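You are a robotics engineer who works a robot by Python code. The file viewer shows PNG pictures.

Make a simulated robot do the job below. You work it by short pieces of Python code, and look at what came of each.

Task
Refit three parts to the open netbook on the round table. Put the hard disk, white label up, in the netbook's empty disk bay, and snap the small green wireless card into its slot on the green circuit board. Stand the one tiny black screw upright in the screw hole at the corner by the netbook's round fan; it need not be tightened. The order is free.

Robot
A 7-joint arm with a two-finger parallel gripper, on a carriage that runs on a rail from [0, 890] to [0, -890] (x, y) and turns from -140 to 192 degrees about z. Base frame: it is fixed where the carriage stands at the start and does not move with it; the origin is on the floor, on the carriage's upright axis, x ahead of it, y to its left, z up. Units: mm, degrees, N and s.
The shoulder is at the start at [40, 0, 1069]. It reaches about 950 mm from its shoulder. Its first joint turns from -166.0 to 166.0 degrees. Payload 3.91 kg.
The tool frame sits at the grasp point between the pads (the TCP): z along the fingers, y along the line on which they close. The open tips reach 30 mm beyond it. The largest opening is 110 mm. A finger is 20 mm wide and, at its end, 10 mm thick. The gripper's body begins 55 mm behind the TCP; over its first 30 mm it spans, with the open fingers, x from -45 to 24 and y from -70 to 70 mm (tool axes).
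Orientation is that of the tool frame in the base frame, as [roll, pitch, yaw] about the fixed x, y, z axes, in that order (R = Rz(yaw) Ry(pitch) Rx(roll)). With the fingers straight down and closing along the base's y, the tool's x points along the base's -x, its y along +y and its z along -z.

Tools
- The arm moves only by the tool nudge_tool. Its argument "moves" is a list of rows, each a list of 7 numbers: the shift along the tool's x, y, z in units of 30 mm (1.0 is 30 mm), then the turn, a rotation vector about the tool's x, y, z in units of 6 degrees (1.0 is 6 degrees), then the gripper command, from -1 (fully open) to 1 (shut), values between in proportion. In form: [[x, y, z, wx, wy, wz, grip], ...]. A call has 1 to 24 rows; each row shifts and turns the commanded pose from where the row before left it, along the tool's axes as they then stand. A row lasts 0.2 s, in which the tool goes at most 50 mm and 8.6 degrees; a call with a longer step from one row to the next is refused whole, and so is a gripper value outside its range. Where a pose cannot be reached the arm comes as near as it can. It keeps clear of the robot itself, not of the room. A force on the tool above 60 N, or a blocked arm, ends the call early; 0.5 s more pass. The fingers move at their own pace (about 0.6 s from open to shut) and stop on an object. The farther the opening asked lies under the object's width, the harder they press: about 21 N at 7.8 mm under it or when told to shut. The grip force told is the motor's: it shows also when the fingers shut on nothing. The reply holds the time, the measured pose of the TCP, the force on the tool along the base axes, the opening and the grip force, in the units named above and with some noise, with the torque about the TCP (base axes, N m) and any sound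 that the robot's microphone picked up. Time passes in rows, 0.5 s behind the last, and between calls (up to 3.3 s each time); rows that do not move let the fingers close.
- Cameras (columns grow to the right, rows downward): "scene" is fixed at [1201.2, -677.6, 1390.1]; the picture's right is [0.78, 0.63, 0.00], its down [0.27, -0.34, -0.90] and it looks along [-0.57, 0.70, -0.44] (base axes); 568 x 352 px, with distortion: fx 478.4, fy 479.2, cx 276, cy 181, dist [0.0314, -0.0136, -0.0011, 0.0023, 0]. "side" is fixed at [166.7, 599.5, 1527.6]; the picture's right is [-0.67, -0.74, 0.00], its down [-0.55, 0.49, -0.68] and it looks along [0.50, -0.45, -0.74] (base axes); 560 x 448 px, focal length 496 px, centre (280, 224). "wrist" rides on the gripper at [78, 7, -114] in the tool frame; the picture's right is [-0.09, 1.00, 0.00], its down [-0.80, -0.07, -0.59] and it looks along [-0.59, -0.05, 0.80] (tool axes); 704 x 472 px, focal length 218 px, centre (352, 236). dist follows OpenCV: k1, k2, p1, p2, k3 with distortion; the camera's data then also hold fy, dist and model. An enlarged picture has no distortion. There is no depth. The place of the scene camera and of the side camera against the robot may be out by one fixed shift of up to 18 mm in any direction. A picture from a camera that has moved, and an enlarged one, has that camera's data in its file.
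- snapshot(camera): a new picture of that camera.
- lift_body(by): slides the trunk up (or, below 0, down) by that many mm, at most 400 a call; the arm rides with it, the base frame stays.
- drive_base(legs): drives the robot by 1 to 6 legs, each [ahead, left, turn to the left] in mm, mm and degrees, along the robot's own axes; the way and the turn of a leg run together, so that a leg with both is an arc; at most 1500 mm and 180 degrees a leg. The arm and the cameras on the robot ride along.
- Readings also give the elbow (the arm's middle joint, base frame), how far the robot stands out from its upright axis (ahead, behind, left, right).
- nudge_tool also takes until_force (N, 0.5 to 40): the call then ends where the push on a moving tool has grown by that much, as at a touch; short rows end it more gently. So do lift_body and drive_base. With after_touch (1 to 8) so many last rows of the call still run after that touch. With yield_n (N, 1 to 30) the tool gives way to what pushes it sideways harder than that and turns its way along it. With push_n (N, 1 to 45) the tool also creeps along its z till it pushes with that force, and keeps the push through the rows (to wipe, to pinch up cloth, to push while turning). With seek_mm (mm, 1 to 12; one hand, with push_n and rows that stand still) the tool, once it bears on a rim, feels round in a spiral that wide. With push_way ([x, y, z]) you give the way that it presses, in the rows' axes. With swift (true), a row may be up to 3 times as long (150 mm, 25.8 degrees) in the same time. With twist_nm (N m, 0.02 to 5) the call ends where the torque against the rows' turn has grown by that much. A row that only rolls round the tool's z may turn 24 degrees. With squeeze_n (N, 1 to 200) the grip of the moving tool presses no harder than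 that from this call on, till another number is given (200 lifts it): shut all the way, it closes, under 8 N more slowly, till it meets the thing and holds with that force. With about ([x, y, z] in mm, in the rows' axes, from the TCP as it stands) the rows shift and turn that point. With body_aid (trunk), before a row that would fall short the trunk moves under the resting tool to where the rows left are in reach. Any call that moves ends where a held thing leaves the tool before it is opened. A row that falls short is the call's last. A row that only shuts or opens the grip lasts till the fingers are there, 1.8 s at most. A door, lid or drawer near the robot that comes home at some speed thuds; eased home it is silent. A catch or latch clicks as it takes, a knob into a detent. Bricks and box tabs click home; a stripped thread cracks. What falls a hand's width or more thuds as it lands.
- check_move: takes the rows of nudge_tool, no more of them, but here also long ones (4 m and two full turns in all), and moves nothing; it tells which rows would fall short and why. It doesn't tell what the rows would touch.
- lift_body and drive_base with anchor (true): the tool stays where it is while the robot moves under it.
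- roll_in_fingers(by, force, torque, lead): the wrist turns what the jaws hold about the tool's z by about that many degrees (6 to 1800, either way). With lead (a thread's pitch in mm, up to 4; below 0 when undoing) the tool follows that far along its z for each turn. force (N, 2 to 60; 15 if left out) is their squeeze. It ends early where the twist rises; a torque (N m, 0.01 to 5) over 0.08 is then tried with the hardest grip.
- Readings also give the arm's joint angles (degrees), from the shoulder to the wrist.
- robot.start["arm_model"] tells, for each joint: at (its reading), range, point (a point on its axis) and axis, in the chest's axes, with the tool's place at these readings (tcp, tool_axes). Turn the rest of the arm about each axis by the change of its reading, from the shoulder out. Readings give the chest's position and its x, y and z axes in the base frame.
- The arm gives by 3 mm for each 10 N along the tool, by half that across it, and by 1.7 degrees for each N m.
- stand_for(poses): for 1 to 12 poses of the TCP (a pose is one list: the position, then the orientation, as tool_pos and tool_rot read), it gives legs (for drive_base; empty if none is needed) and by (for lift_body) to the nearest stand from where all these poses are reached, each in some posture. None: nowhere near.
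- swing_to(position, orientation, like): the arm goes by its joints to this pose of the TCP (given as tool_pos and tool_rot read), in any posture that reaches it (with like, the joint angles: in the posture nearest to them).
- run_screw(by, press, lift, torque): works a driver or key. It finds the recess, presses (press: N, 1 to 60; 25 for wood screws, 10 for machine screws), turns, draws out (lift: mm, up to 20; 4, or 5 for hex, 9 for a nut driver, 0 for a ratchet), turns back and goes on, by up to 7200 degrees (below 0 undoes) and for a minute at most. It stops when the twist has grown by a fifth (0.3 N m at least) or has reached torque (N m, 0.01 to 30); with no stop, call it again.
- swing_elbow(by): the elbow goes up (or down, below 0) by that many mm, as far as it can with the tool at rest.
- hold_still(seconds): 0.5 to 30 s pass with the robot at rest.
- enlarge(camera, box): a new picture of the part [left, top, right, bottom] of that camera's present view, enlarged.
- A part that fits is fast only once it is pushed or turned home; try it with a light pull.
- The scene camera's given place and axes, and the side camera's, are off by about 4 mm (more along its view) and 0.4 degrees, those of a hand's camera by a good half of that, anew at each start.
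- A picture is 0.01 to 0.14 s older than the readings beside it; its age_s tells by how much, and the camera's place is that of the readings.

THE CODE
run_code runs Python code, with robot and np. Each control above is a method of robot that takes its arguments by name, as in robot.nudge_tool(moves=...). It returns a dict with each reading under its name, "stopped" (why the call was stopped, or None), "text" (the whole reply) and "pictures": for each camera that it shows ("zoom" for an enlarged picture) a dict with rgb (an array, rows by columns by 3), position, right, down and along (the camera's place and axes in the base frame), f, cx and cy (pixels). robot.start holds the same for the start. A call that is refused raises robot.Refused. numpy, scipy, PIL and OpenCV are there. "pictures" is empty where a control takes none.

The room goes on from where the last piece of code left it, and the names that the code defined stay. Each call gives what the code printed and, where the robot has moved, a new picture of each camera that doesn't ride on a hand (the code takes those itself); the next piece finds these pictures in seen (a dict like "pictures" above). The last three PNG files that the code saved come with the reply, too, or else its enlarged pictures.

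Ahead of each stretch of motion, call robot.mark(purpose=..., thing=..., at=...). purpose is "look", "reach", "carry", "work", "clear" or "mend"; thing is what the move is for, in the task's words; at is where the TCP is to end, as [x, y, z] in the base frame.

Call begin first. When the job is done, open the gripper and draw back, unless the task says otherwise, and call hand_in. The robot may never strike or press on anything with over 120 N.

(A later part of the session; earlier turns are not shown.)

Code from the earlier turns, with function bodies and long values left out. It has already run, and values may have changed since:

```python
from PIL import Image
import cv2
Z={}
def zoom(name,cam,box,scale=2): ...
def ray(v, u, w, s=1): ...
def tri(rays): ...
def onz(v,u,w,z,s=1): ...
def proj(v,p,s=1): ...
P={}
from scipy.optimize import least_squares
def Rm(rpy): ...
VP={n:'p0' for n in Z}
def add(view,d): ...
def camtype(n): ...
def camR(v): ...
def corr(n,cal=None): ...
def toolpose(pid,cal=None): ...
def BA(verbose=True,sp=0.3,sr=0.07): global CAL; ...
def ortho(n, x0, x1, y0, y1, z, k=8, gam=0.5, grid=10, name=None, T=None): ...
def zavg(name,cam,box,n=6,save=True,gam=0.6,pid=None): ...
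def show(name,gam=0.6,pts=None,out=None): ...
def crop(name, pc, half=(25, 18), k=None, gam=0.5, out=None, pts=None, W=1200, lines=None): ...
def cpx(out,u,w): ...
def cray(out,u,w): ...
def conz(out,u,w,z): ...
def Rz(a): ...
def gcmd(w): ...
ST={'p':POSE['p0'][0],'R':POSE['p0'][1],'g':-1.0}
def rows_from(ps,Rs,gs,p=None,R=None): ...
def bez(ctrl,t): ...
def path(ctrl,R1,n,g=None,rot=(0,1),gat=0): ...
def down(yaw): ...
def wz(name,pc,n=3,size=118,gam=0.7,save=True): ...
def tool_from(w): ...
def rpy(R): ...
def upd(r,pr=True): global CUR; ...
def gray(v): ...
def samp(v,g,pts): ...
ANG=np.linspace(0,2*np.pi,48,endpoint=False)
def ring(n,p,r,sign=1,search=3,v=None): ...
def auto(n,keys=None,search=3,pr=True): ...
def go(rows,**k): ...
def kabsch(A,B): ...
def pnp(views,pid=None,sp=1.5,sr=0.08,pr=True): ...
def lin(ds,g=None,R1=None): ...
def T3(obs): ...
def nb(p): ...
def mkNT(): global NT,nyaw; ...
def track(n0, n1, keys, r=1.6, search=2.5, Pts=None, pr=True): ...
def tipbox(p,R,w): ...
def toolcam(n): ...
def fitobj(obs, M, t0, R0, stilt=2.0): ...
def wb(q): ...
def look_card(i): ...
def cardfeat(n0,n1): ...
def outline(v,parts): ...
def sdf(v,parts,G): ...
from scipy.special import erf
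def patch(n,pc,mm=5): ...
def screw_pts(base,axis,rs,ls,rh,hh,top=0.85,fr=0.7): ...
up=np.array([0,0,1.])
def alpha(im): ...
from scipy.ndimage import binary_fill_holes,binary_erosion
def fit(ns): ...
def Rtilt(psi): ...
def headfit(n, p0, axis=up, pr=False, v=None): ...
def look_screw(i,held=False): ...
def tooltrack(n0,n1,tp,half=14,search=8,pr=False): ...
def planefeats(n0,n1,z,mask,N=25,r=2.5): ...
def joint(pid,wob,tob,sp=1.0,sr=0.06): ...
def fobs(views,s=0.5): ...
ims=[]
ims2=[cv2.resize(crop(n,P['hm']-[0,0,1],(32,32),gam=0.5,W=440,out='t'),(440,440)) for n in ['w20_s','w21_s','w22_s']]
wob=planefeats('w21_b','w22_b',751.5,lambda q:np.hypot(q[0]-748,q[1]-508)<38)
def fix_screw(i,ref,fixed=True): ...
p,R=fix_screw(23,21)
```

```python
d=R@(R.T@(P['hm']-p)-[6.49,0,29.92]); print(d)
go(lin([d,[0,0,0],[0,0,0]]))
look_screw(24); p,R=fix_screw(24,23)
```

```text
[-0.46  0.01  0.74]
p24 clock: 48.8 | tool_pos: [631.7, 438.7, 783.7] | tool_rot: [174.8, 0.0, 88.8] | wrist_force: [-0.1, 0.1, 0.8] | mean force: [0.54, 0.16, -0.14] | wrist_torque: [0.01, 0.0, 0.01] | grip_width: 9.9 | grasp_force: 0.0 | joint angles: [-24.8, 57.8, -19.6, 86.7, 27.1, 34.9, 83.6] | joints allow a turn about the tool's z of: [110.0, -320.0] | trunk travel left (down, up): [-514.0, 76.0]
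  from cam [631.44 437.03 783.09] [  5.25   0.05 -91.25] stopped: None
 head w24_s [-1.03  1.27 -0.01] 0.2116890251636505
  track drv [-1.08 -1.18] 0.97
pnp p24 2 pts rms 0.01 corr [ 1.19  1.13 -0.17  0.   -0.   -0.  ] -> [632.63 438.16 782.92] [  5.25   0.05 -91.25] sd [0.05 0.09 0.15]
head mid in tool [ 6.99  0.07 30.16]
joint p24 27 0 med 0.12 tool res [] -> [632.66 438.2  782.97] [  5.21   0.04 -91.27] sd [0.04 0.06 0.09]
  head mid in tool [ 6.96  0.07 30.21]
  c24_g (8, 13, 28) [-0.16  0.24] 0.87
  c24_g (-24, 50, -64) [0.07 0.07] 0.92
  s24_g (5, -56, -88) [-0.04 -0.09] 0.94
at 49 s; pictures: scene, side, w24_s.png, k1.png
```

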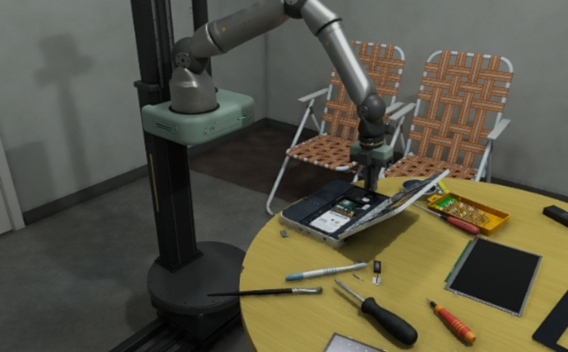

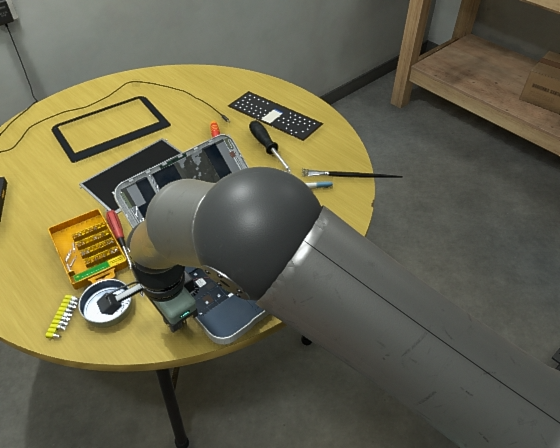

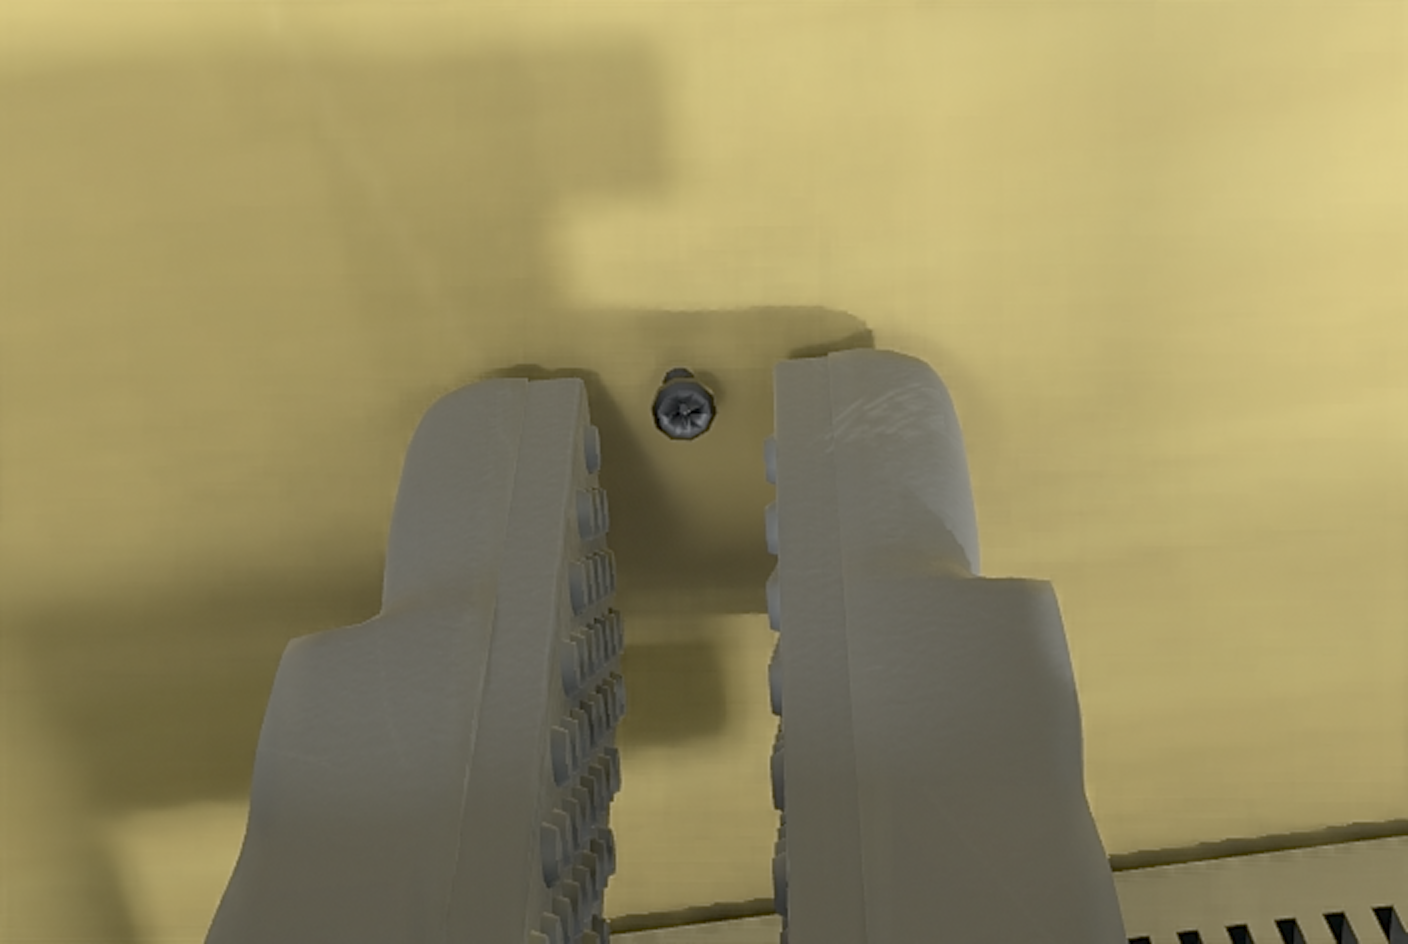

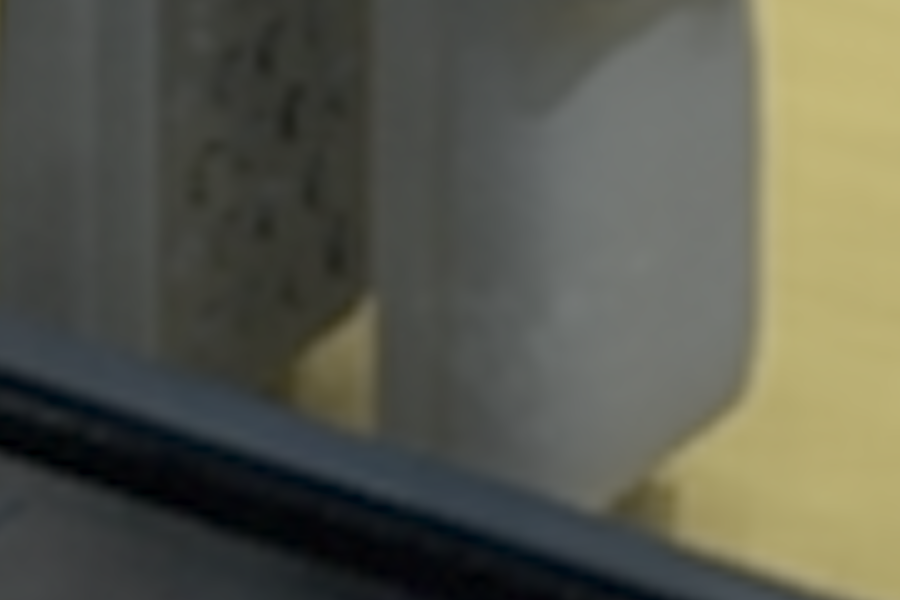

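```python
d=R@np.array([0,0,0.16])
go(lin([d,[0,0,0],[0,0,0]]))
look_screw(25); p,R=fix_screw(25,23)
```

```text
p25 clock: 49.5 | tool_pos: [631.8, 438.7, 783.6] | tool_rot: [174.8, 0.0, 88.8] | wrist_force: [0.2, 0.2, 0.7] | mean force: [-0.18, -0.21, 0.12] | wrist_torque: [0.02, -0.03, 0.0] | grip_width: 9.9 | grasp_force: 0.1 | joint angles: [-24.8, 57.8, -19.6, 86.7, 27.1, 34.9, 83.6] | joints allow a turn about the tool's z of: [110.0, -320.0] | trunk travel left (down, up): [-514.0, 76.0]
  from cam [631.43 437.02 783.  ] [  5.24   0.04 -91.24] stopped: None
 head w25_s [-1.05  1.28 -0.02] 0.21613888442516327
  track drv [-1.11 -1.17] 0.96
pnp p25 2 pts rms 0.03 corr [ 1.21  1.14 -0.16  0.   -0.01 -0.01] -> [632.64 438.16 782.84] [  5.25   0.04 -91.25] sd [0.05 0.09 0.15]
head mid in tool [ 6.99  0.08 30.08]
joint p25 27 0 med 0.11 tool res [] -> [632.66 438.19 782.88] [  5.21   0.03 -91.27] sd [0.04 0.06 0.09]
  head mid in tool [ 6.97  0.07 30.12]
  c25_g (8, 13, 28) [-0.16  0.24] 0.88
  c25_g (-24, 50, -64) [0.07 0.07] 0.92
  s25_g (5, -56, -88) [-0.13 -0.09] 0.96
at 50 s; pictures: scene, side, w25_s.png, k1.png
```

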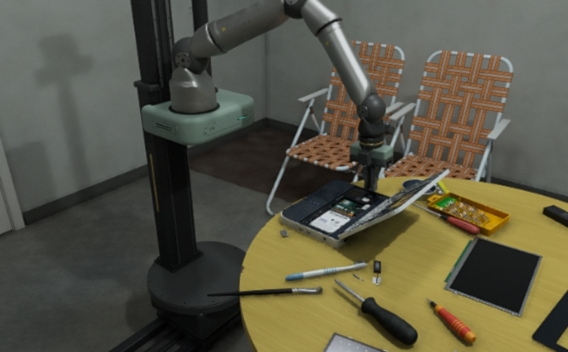

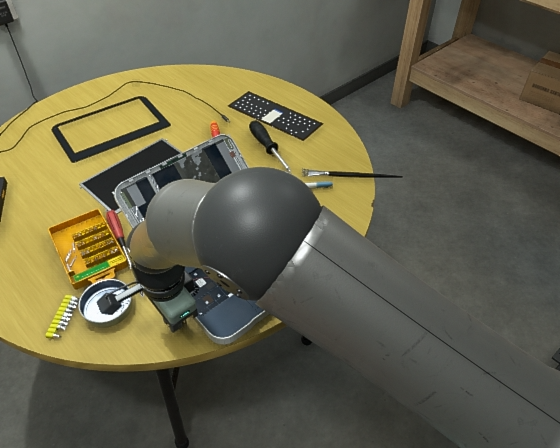

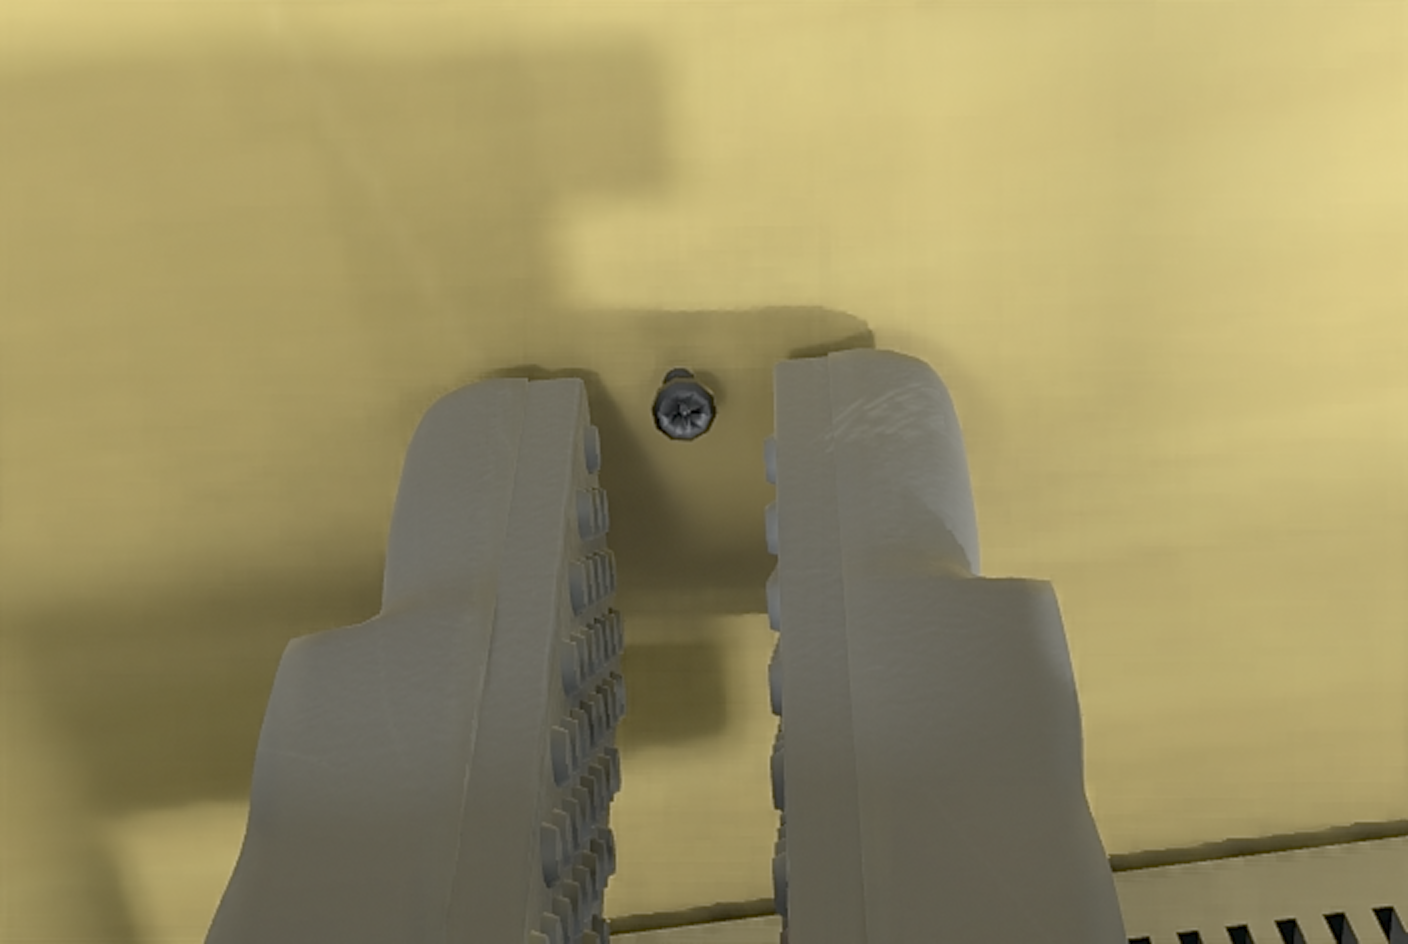

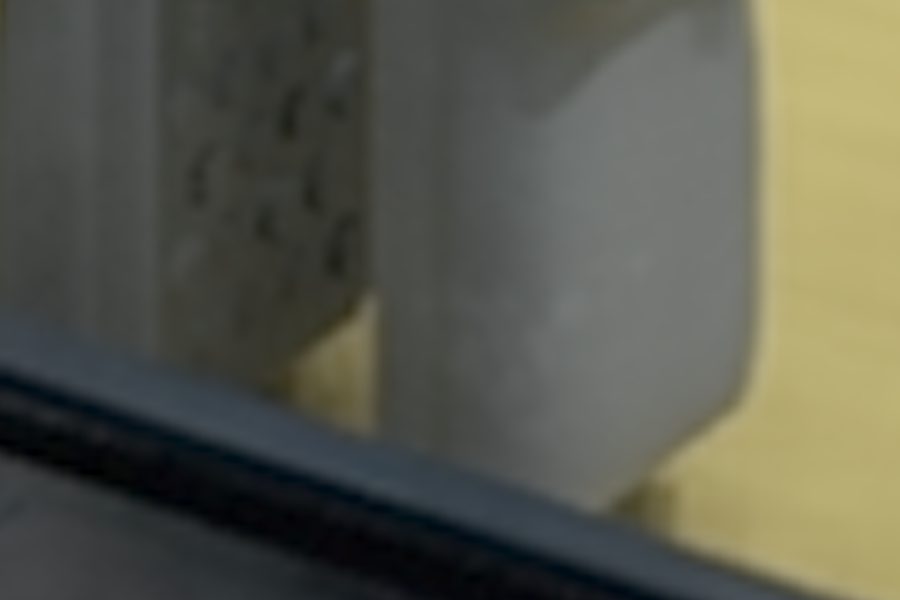

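```python
g=gcmd(2.8)
go([[0,0,0,0,0,0,g]]*2)
def screwcrop(n,pc,out='t',lines=None,mm=5):
    v=corr(n); h=mm*v['f']/((pc-v['position'])@v['along']); return cv2.resize(crop(n,pc,(h,h),gam=0.5,W=600,out=out,lines=lines),(600,600))
look_screw(26,held=True)
wob=fobs(['w26_h'])+planefeats('w25_b','w26_b',751.5,lambda q:np.hypot(q[0]-748,q[1]-508)<38); p,R=joint('p26',wob,[tooltrack('c25_g','c26_g',(-24,50,-64)),tooltrack('s25_g','s26_g',(5,-56,-88))])
Image.fromarray(np.hstack([screwcrop(n,P['hm'],lines=outline(corr(n),screw_pts(P['hm']-up*4.4,up,0.9,4,1.9,0.8))) for n in ['w25_s','w26_s']])).save('t.png')
```

```text
p26 clock: 51.0 | tool_pos: [631.7, 438.7, 783.6] | tool_rot: [174.8, 0.0, 88.8] | wrist_force: [0.7, -0.9, 0.9] | mean force: [-0.18, 0.0, 0.05] | wrist_torque: [-0.01, 0.01, 0.0] | grip_width: 2.7 | grasp_force: 0.0 | joint angles: [-24.8, 57.8, -19.6, 86.7, 27.1, 34.9, 83.6] | joints allow a turn about the tool's z of: [110.0, -320.0] | trunk travel left (down, up): [-514.0, 76.0]
  from cam [631.43 437.03 782.99] [  5.24   0.05 -91.24] stopped: None
  track drv [-1.05 -1.16] 0.96
pnp p26 1 pts rms 0.01 corr [ 1.02  1.2   0.07  0.   -0.    0.  ] -> [632.45 438.23 783.06] [  5.24   0.05 -91.24] sd [0.75 0.58 1.24]
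head mid in tool [ 6.92  0.25 30.32]
joint p26 26 2 med 0.14 tool res [-0.3  0.3 -0.  -0. ] -> [632.6  438.18 782.92] [  5.22   0.02 -91.26] sd [0.06 0.04 0.09]
at 51 s; pictures: scene, side, w26_s.png, k1.png, t.png
```

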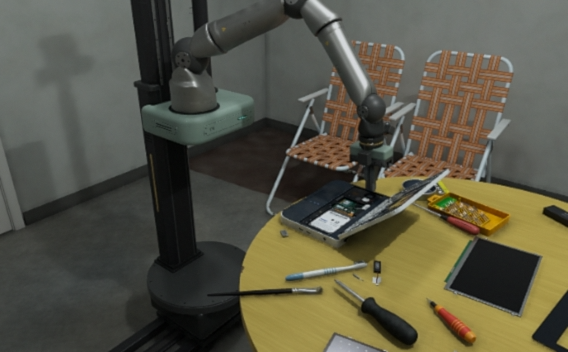

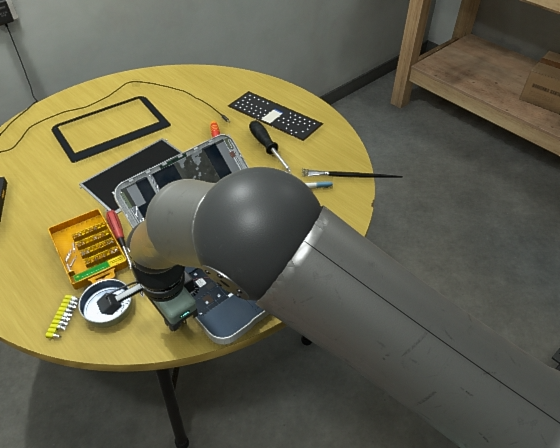

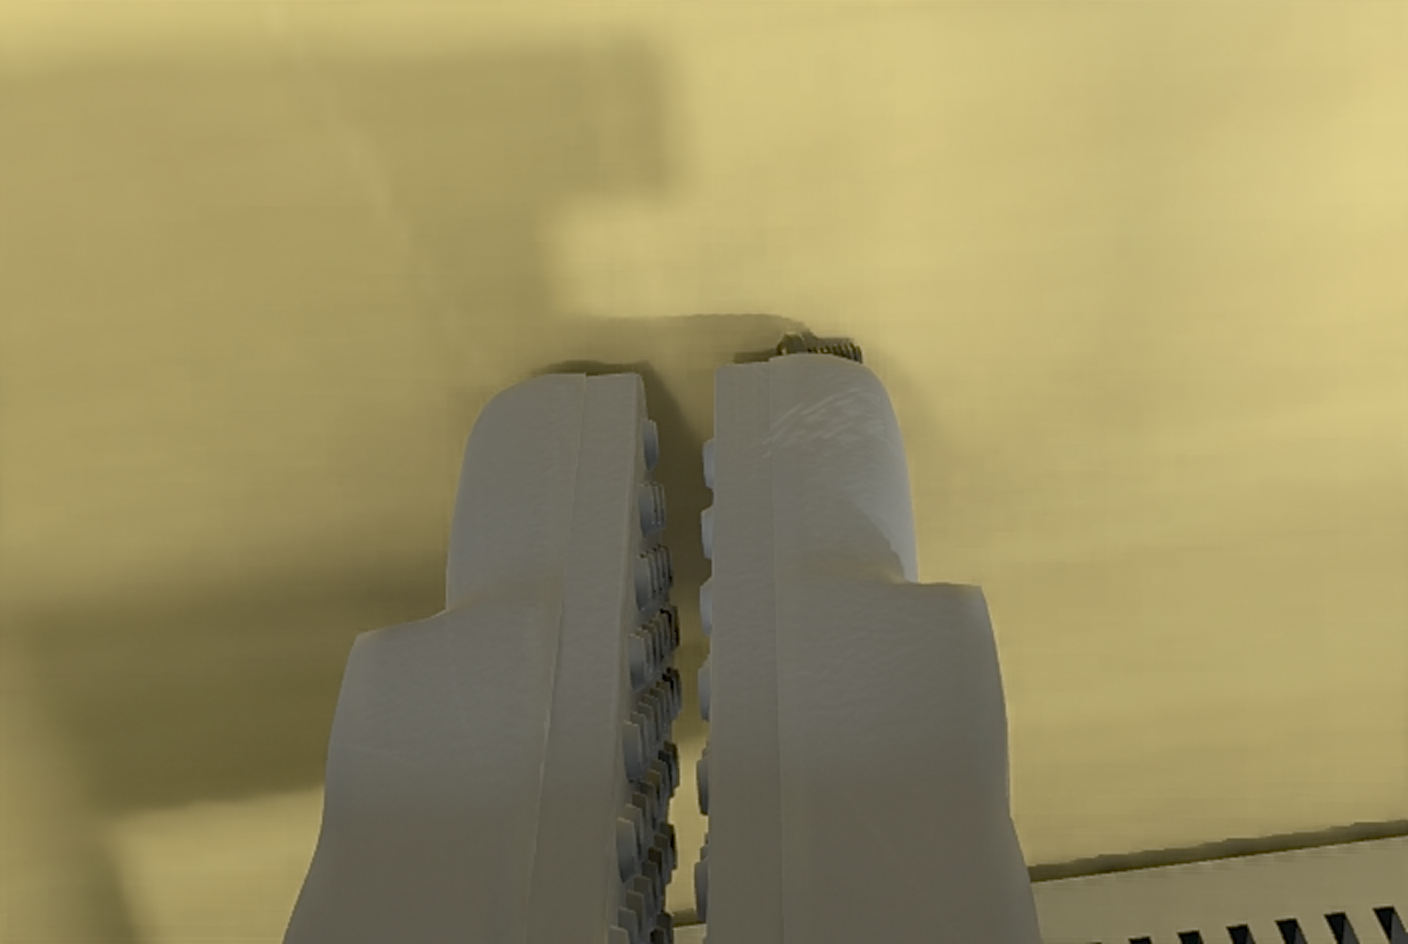

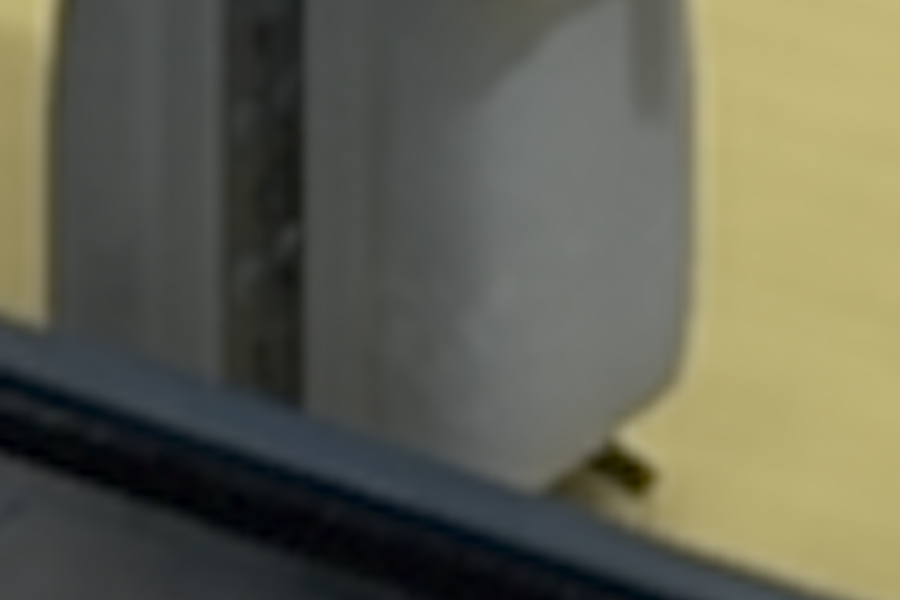

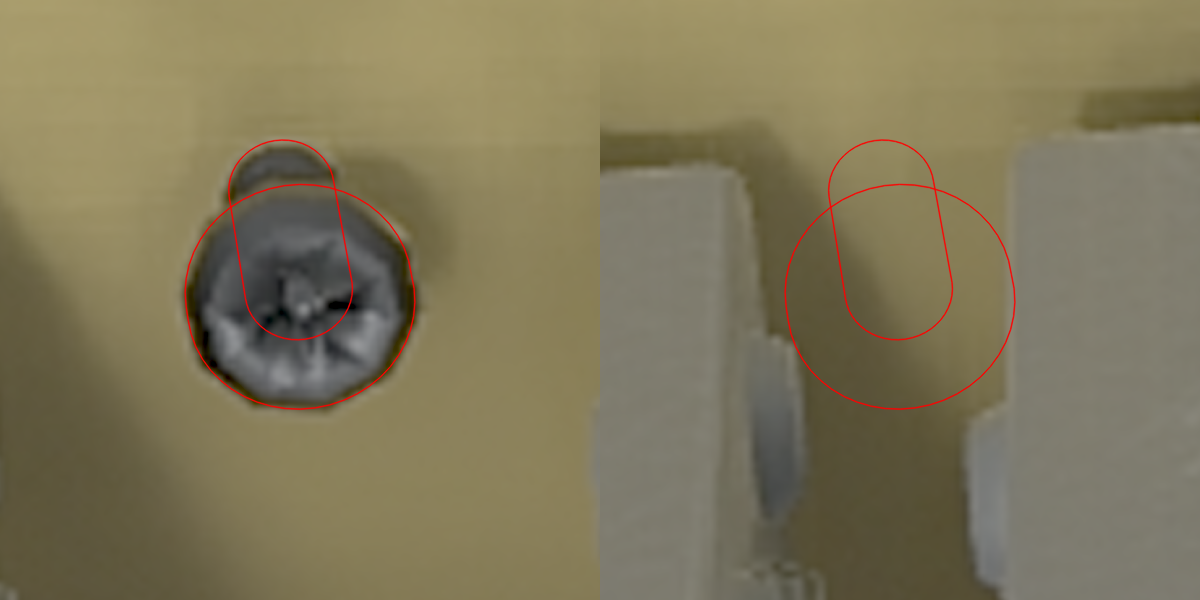

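```python
robot.mark(purpose='mend',thing='tiny black screw',at=[633,438,813])
go(path([ST['p']+[0,0,30]],ST['R'],4,g=gcmd(10),gat=0.4)+[[0,0,0,0,0,0,gcmd(10)]]*2)
zavg('w27_s','wrist',[290,135,408,214],n=4,gam=0.6); wz('w27_h',(P['hole']+P['drv'])/2,n=4,size=136,save=False); wz('w27_b',[730,500,751],n=3,save=False)
zavg('c27_g','scene',[325,150,420,209],n=10,gam=0.6); zavg('s27_g','side',[120,285,215,361],n=8,gam=0.6); zavg('w27_a','wrist',[0,0,704,472],n=2,save=False);
```

```text
p27 clock: 52.3 | tool_pos: [632.7, 438.0, 814.8] | tool_rot: [174.8, 0.0, 88.8] | wrist_force: [-0.5, 1.2, 0.6] | mean force: [0.08, -0.13, 0.32] | wrist_torque: [0.0, -0.04, 0.02] | grip_width: 10.0 | grasp_force: 0.0 | joint angles: [-25.6, 54.6, -20.8, 87.6, 26.2, 37.3, 84.2] | joints allow a turn about the tool's z of: [110.0, -320.0] | trunk travel left (down, up): [-514.0, 76.0]
  from cam [631.15 439.57 812.74] [  5.29   0.02 -91.31] stopped: None
at 52 s; pictures: scene, side, w27_s.png, c27_g.png, s27_g.png
```

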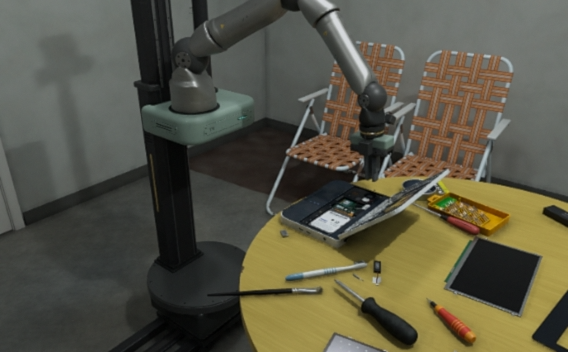

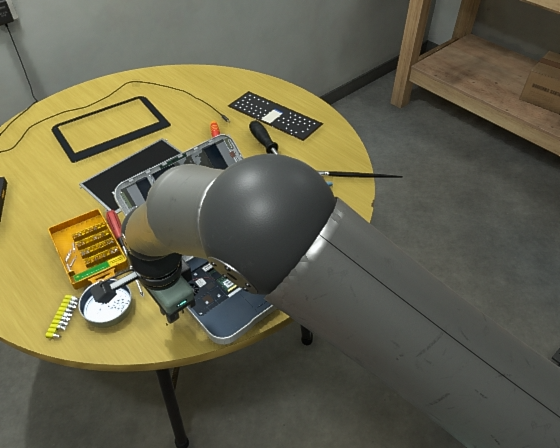

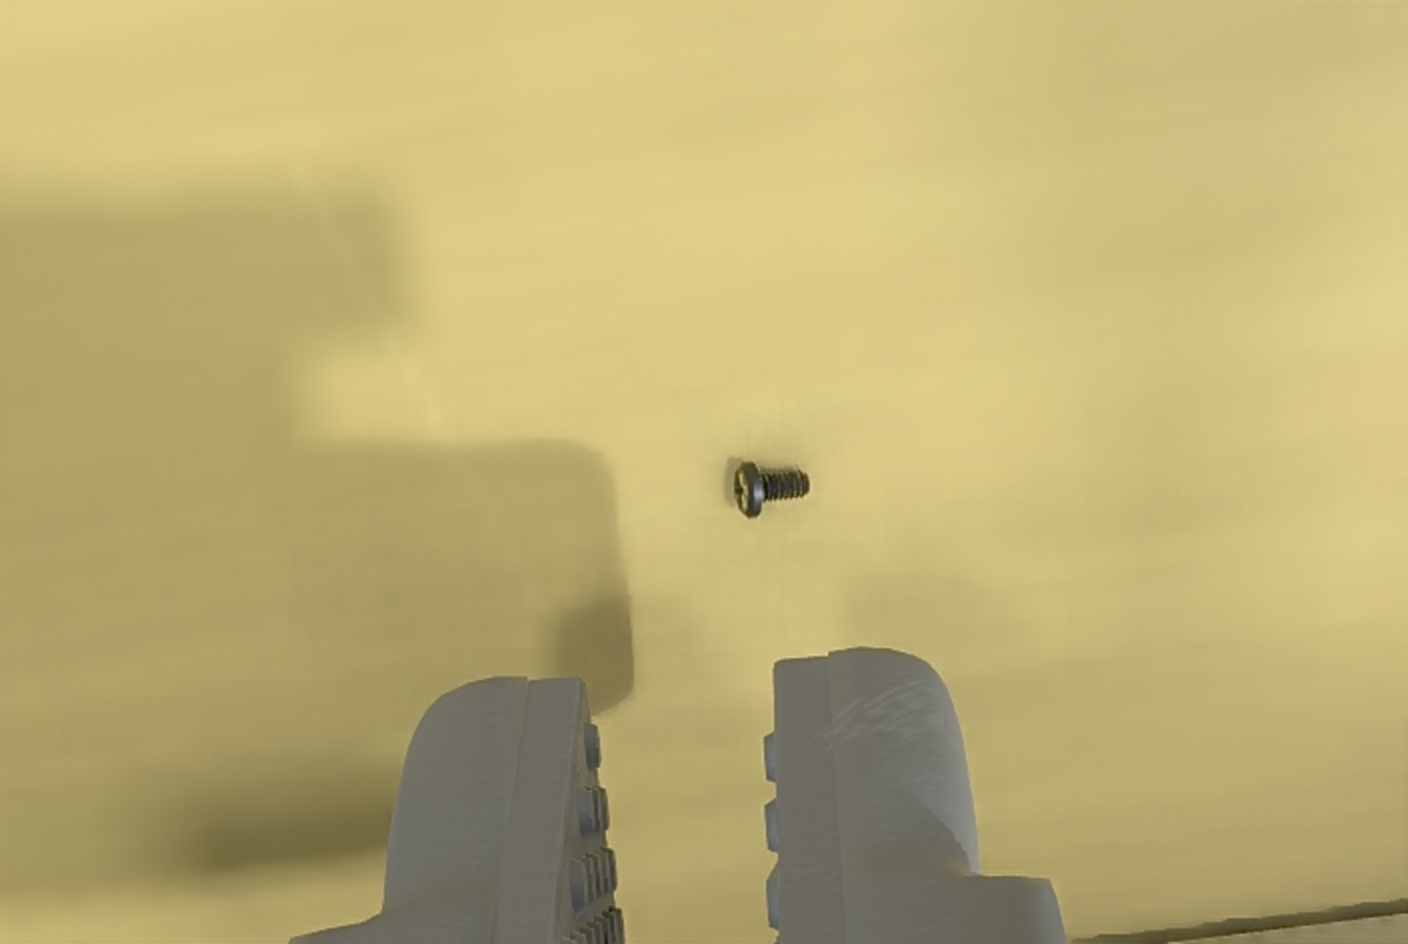

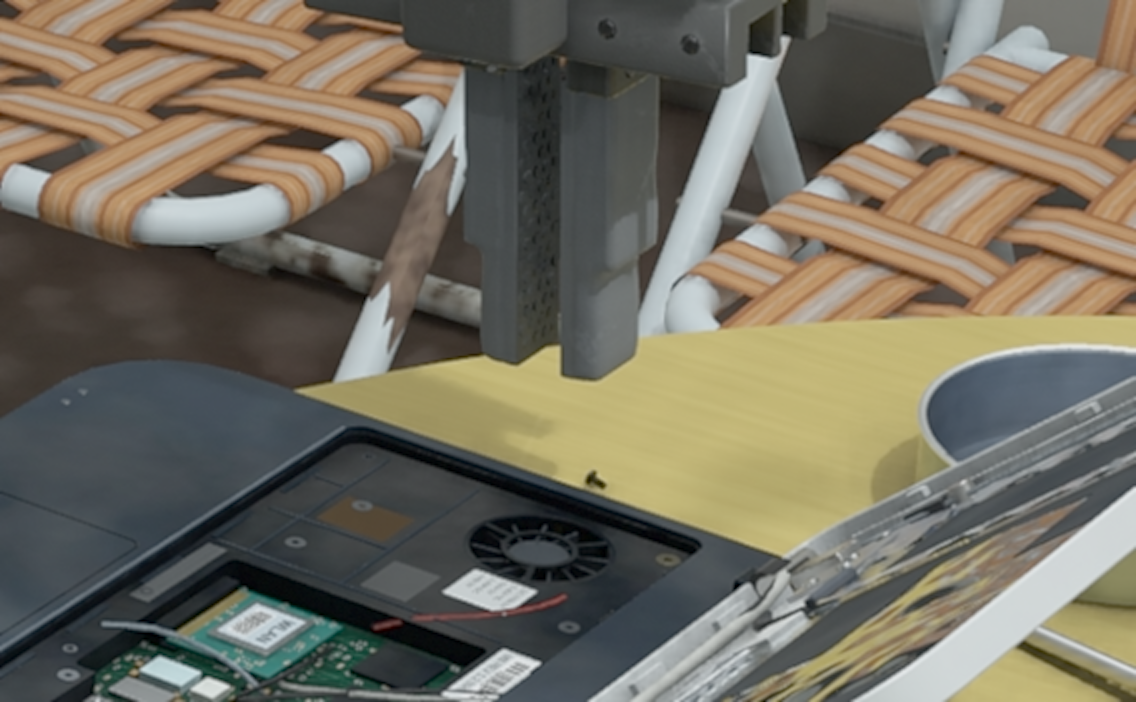

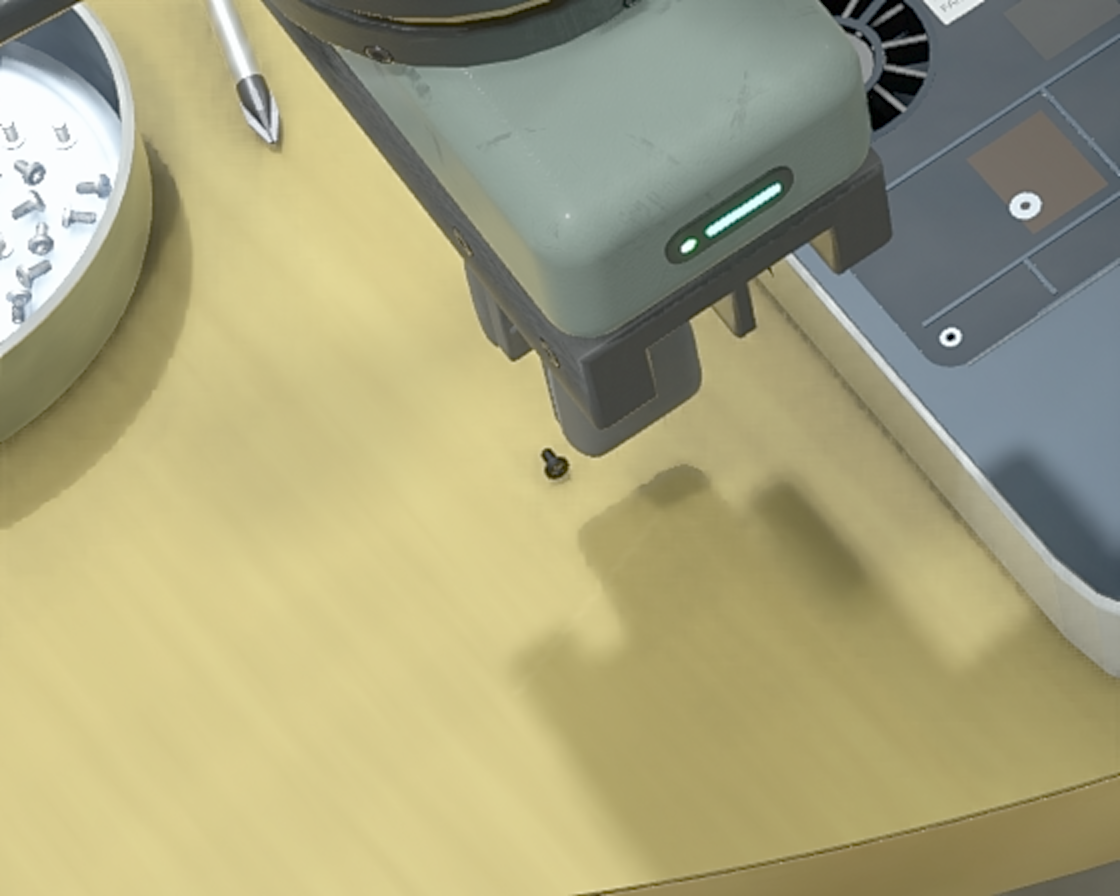

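```python
add('w27_h',track('w20_h','w27_h',['drv'],r=2.2,search=3.5)); auto('w27_h',['hole'])
wob=fobs(['w27_h'])+planefeats('w20_b','w27_b',751.5,lambda q:np.hypot(q[0]-748,q[1]-508)<38); pnp(['w27_h'],pr=False)
p,R=joint('p27',wob,[tooltrack('c20_g','c27_g',(-24,50,-64)),tooltrack('c20_g','c27_g',(8,13,28)),tooltrack('s20_g','s27_g',(5,-56,-88))])
h0=T3([('w27_s',749,490),('c27_g',593,478),('s27_g',556,467)]); t0=T3([('w27_s',808,483),('c27_g',604,486),('s27_g',547,452)]); print(h0,t0)
h0=h0[0]; ax=h0-t0[0]; print(np.linalg.norm(ax)); ax/=np.linalg.norm(ax); print(ax)
Image.fromarray(np.hstack([screwcrop('w27_s',h0-ax*1.8,out='q1',mm=4),screwcrop('s27_g',h0-ax*1.8,out='q2',mm=4)])).save('t.png')
screwcrop('c27_g',h0-ax*1.8,out='q3',mm=4)
Z['s0']=robot.start['pictures']['side']; VP['s0']='p0'
a=ortho('s0',470,760,330,620,748.55,k=2.2,gam=0.8,grid=20); b=ortho('s0',470,760,330,620,771,k=2.2,gam=0.8,grid=20); Image.fromarray(np.hstack([a,b])).save('o1.png')
```

```text
track drv [-1.25  1.13] 0.98
  w27_h hole [-1.24  1.23] 2.76 0.356 True
joint p27 27 3 med 0.16 tool res [-0.7 -0.1 -0.4 -0.3 -0.2  0.5] -> [632.46 438.36 813.03] [  5.19   0.09 -91.29] sd [0.04 0.03 0.05]
(array([642.9 , 445.9 , 750.46]), 0.35) (array([646.69, 445.3 , 749.61]), 0.18)
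3.9301825009070313
[-0.96  0.15  0.22]
at 52 s; pictures: t.png, q3.png, o1.png
```

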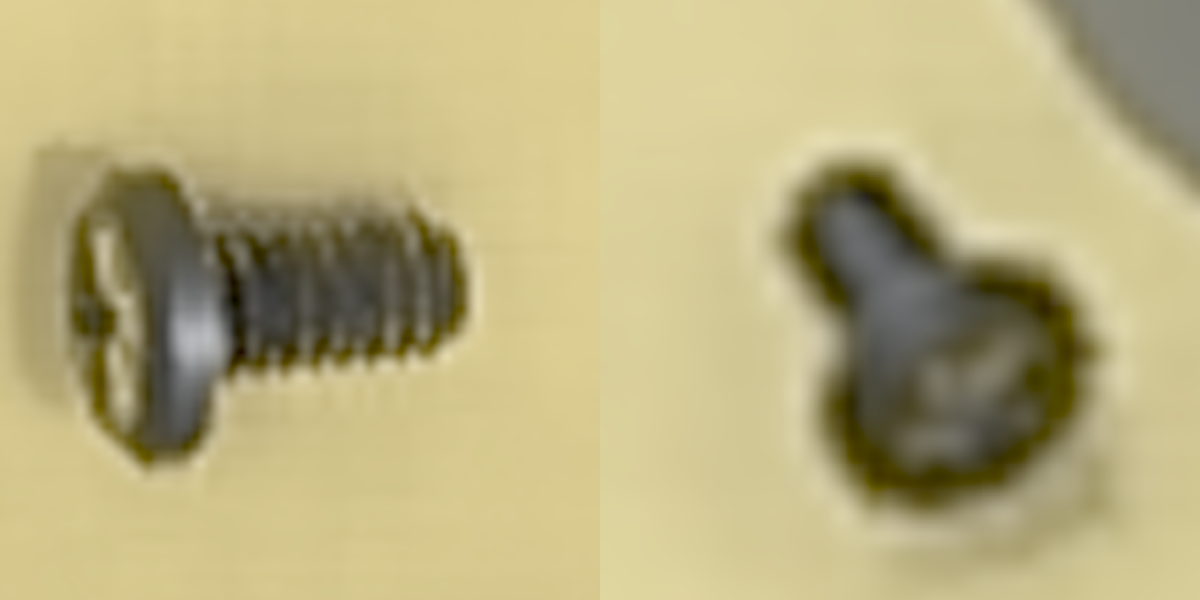

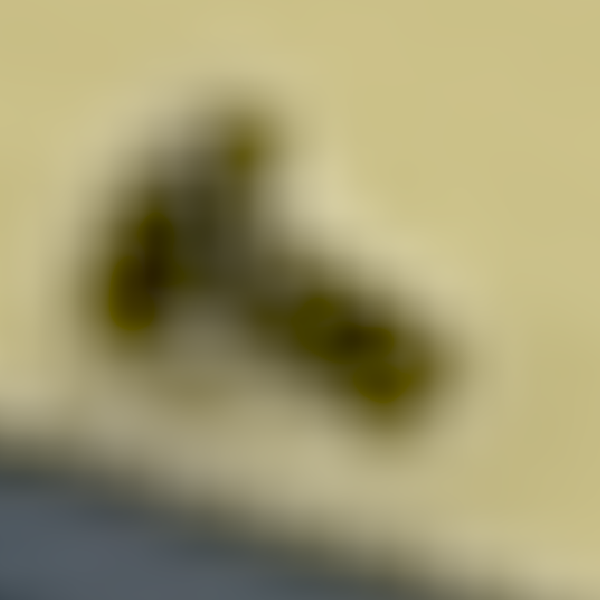

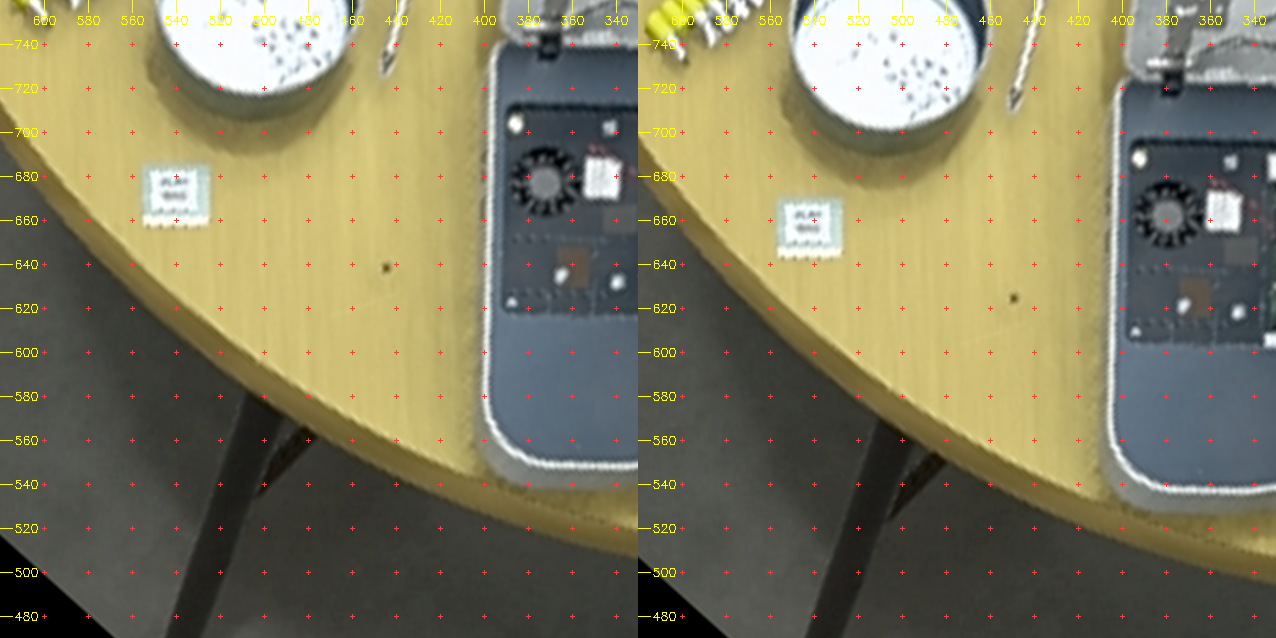

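```python
def axv(az,el): 
    az,el=np.radians([az,el]); return np.array([-np.cos(el)*np.cos(az),-np.cos(el)*np.sin(az),np.sin(el)])  # tip -> head
def smodel(u,axis,rs=0.93,ls=3.65,rh=1.9,hh=1.05):
    # u: centre of the head's underside
    axis=axis/np.linalg.norm(axis); a=np.cross(axis,[0,1,0.01]); a/=np.linalg.norm(a); b=np.cross(axis,a); C=np.outer(np.cos(ANG),a)+np.outer(np.sin(ANG),b)
    return [np.vstack([u-axis*ls+C*rs*0.75,u-axis*(ls-0.3)+C*rs,u+C*rs]),np.vstack([u+C*rh,u+axis*hh*0.55+C*rh,u+axis*hh+C*rh*0.76])]
def amask(n,pc,hi=0.72,lo=0.40,mm=4):
    v,im,G=patch(n,pc,mm); y=im[...,:2].mean(-1); bg=np.percentile(y,65); a=np.clip((hi*bg-y)/((hi-lo)*bg),0,1)
    return v,G,np.maximum(a,binary_erosion(binary_fill_holes(a>0.4)))
AM={n:amask(n,h0-ax*1.8) for n in ['w27_s','s27_g']}
def res(x):
    r=[]
    for n,(v,G,a) in AM.items():
        d=sdf(v,smodel(x[:3],axv(*x[3:5]),*x[5:9]),G); r.append((0.5*(1-erf(d/0.6))-a).ravel())
    return np.concatenate(r)
s=least_squares(lambda y:res(y+np.r_[h0,np.zeros(6)]),np.r_[-ax*0.5,-7,14,0.93,3.65,1.9,1.05],jac='3-point'); x=s.x+np.r_[h0,np.zeros(6)]; print(x,s.cost)
SU,SAZ,SEL,SD=x[:3],x[3],x[4],x[5:9]
Image.fromarray(np.hstack([cv2.resize(screwcrop(n,h0-ax*1.8,out='q1',mm=4,lines=outline(corr(n),smodel(SU,axv(SAZ,SEL),*SD))),(450,450)) for n in ['w27_s','s27_g','c27_g']])).save('t.png')
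def boxl(p,R,x0,x1,y0,y1,z0,z1):
    c=lambda x,y,z:p+R@np.array([x,y,z],float)
    L=[[c(x0,y0,z),c(x1,y0,z),c(x1,y1,z),c(x0,y1,z),c(x0,y0,z)] for z in (z0,z1)]
    return L+[[c(x,y,z0),c(x,y,z1)] for x in (x0,x1) for y in (y0,y1)]
def body(pid): 
    p,R=toolpose(pid); return boxl(p,R,-24,24,-56,56,-100,-55)+boxl(p,R,-45,-24,-16,16,-100,-60)
a=crop('s17_g',toolpose('p17')[0]+[-20,0,70],(280,200),gam=0.6,W=700,lines=body('p17'),out='k1'); b=crop('c_grip',toolpose('p0')[0]+[0,0,60],(160,114.4),gam=0.6,W=700,lines=body('p0'),out='k2')
c=crop('s11_g',toolpose('p11')[0]+[-20,0,70],(280,200),gam=0.6,W=700,lines=body('p11'),out='k3'); e=crop('s3_g',toolpose('p3')[0]+[-30,0,70],(280,200),gam=0.6,W=700,lines=body('p3'),out='k4')
Image.fromarray(np.vstack([np.hstack([a[:499],b[:499]]),np.hstack([c[:499],e[:499]])])).save('t2.png')
zavg('s27_n','side',[170,295,265,371],n=3,save=False)
Image.fromarray(np.hstack([ortho('s27_n',520,600,360,440,z,k=8,gam=0.8,grid=10) for z in (748.55,771.3)])).save('o1.png')
Image.open('t.png').save('t.png');Image.open('t2.png').save('t2.png')
```

```text
[642.82 445.94 750.57  -7.66  18.14   1.05   4.04   1.92   0.89] 70.42877501709641
at 52 s; pictures: o1.png, t.png, t2.png
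```

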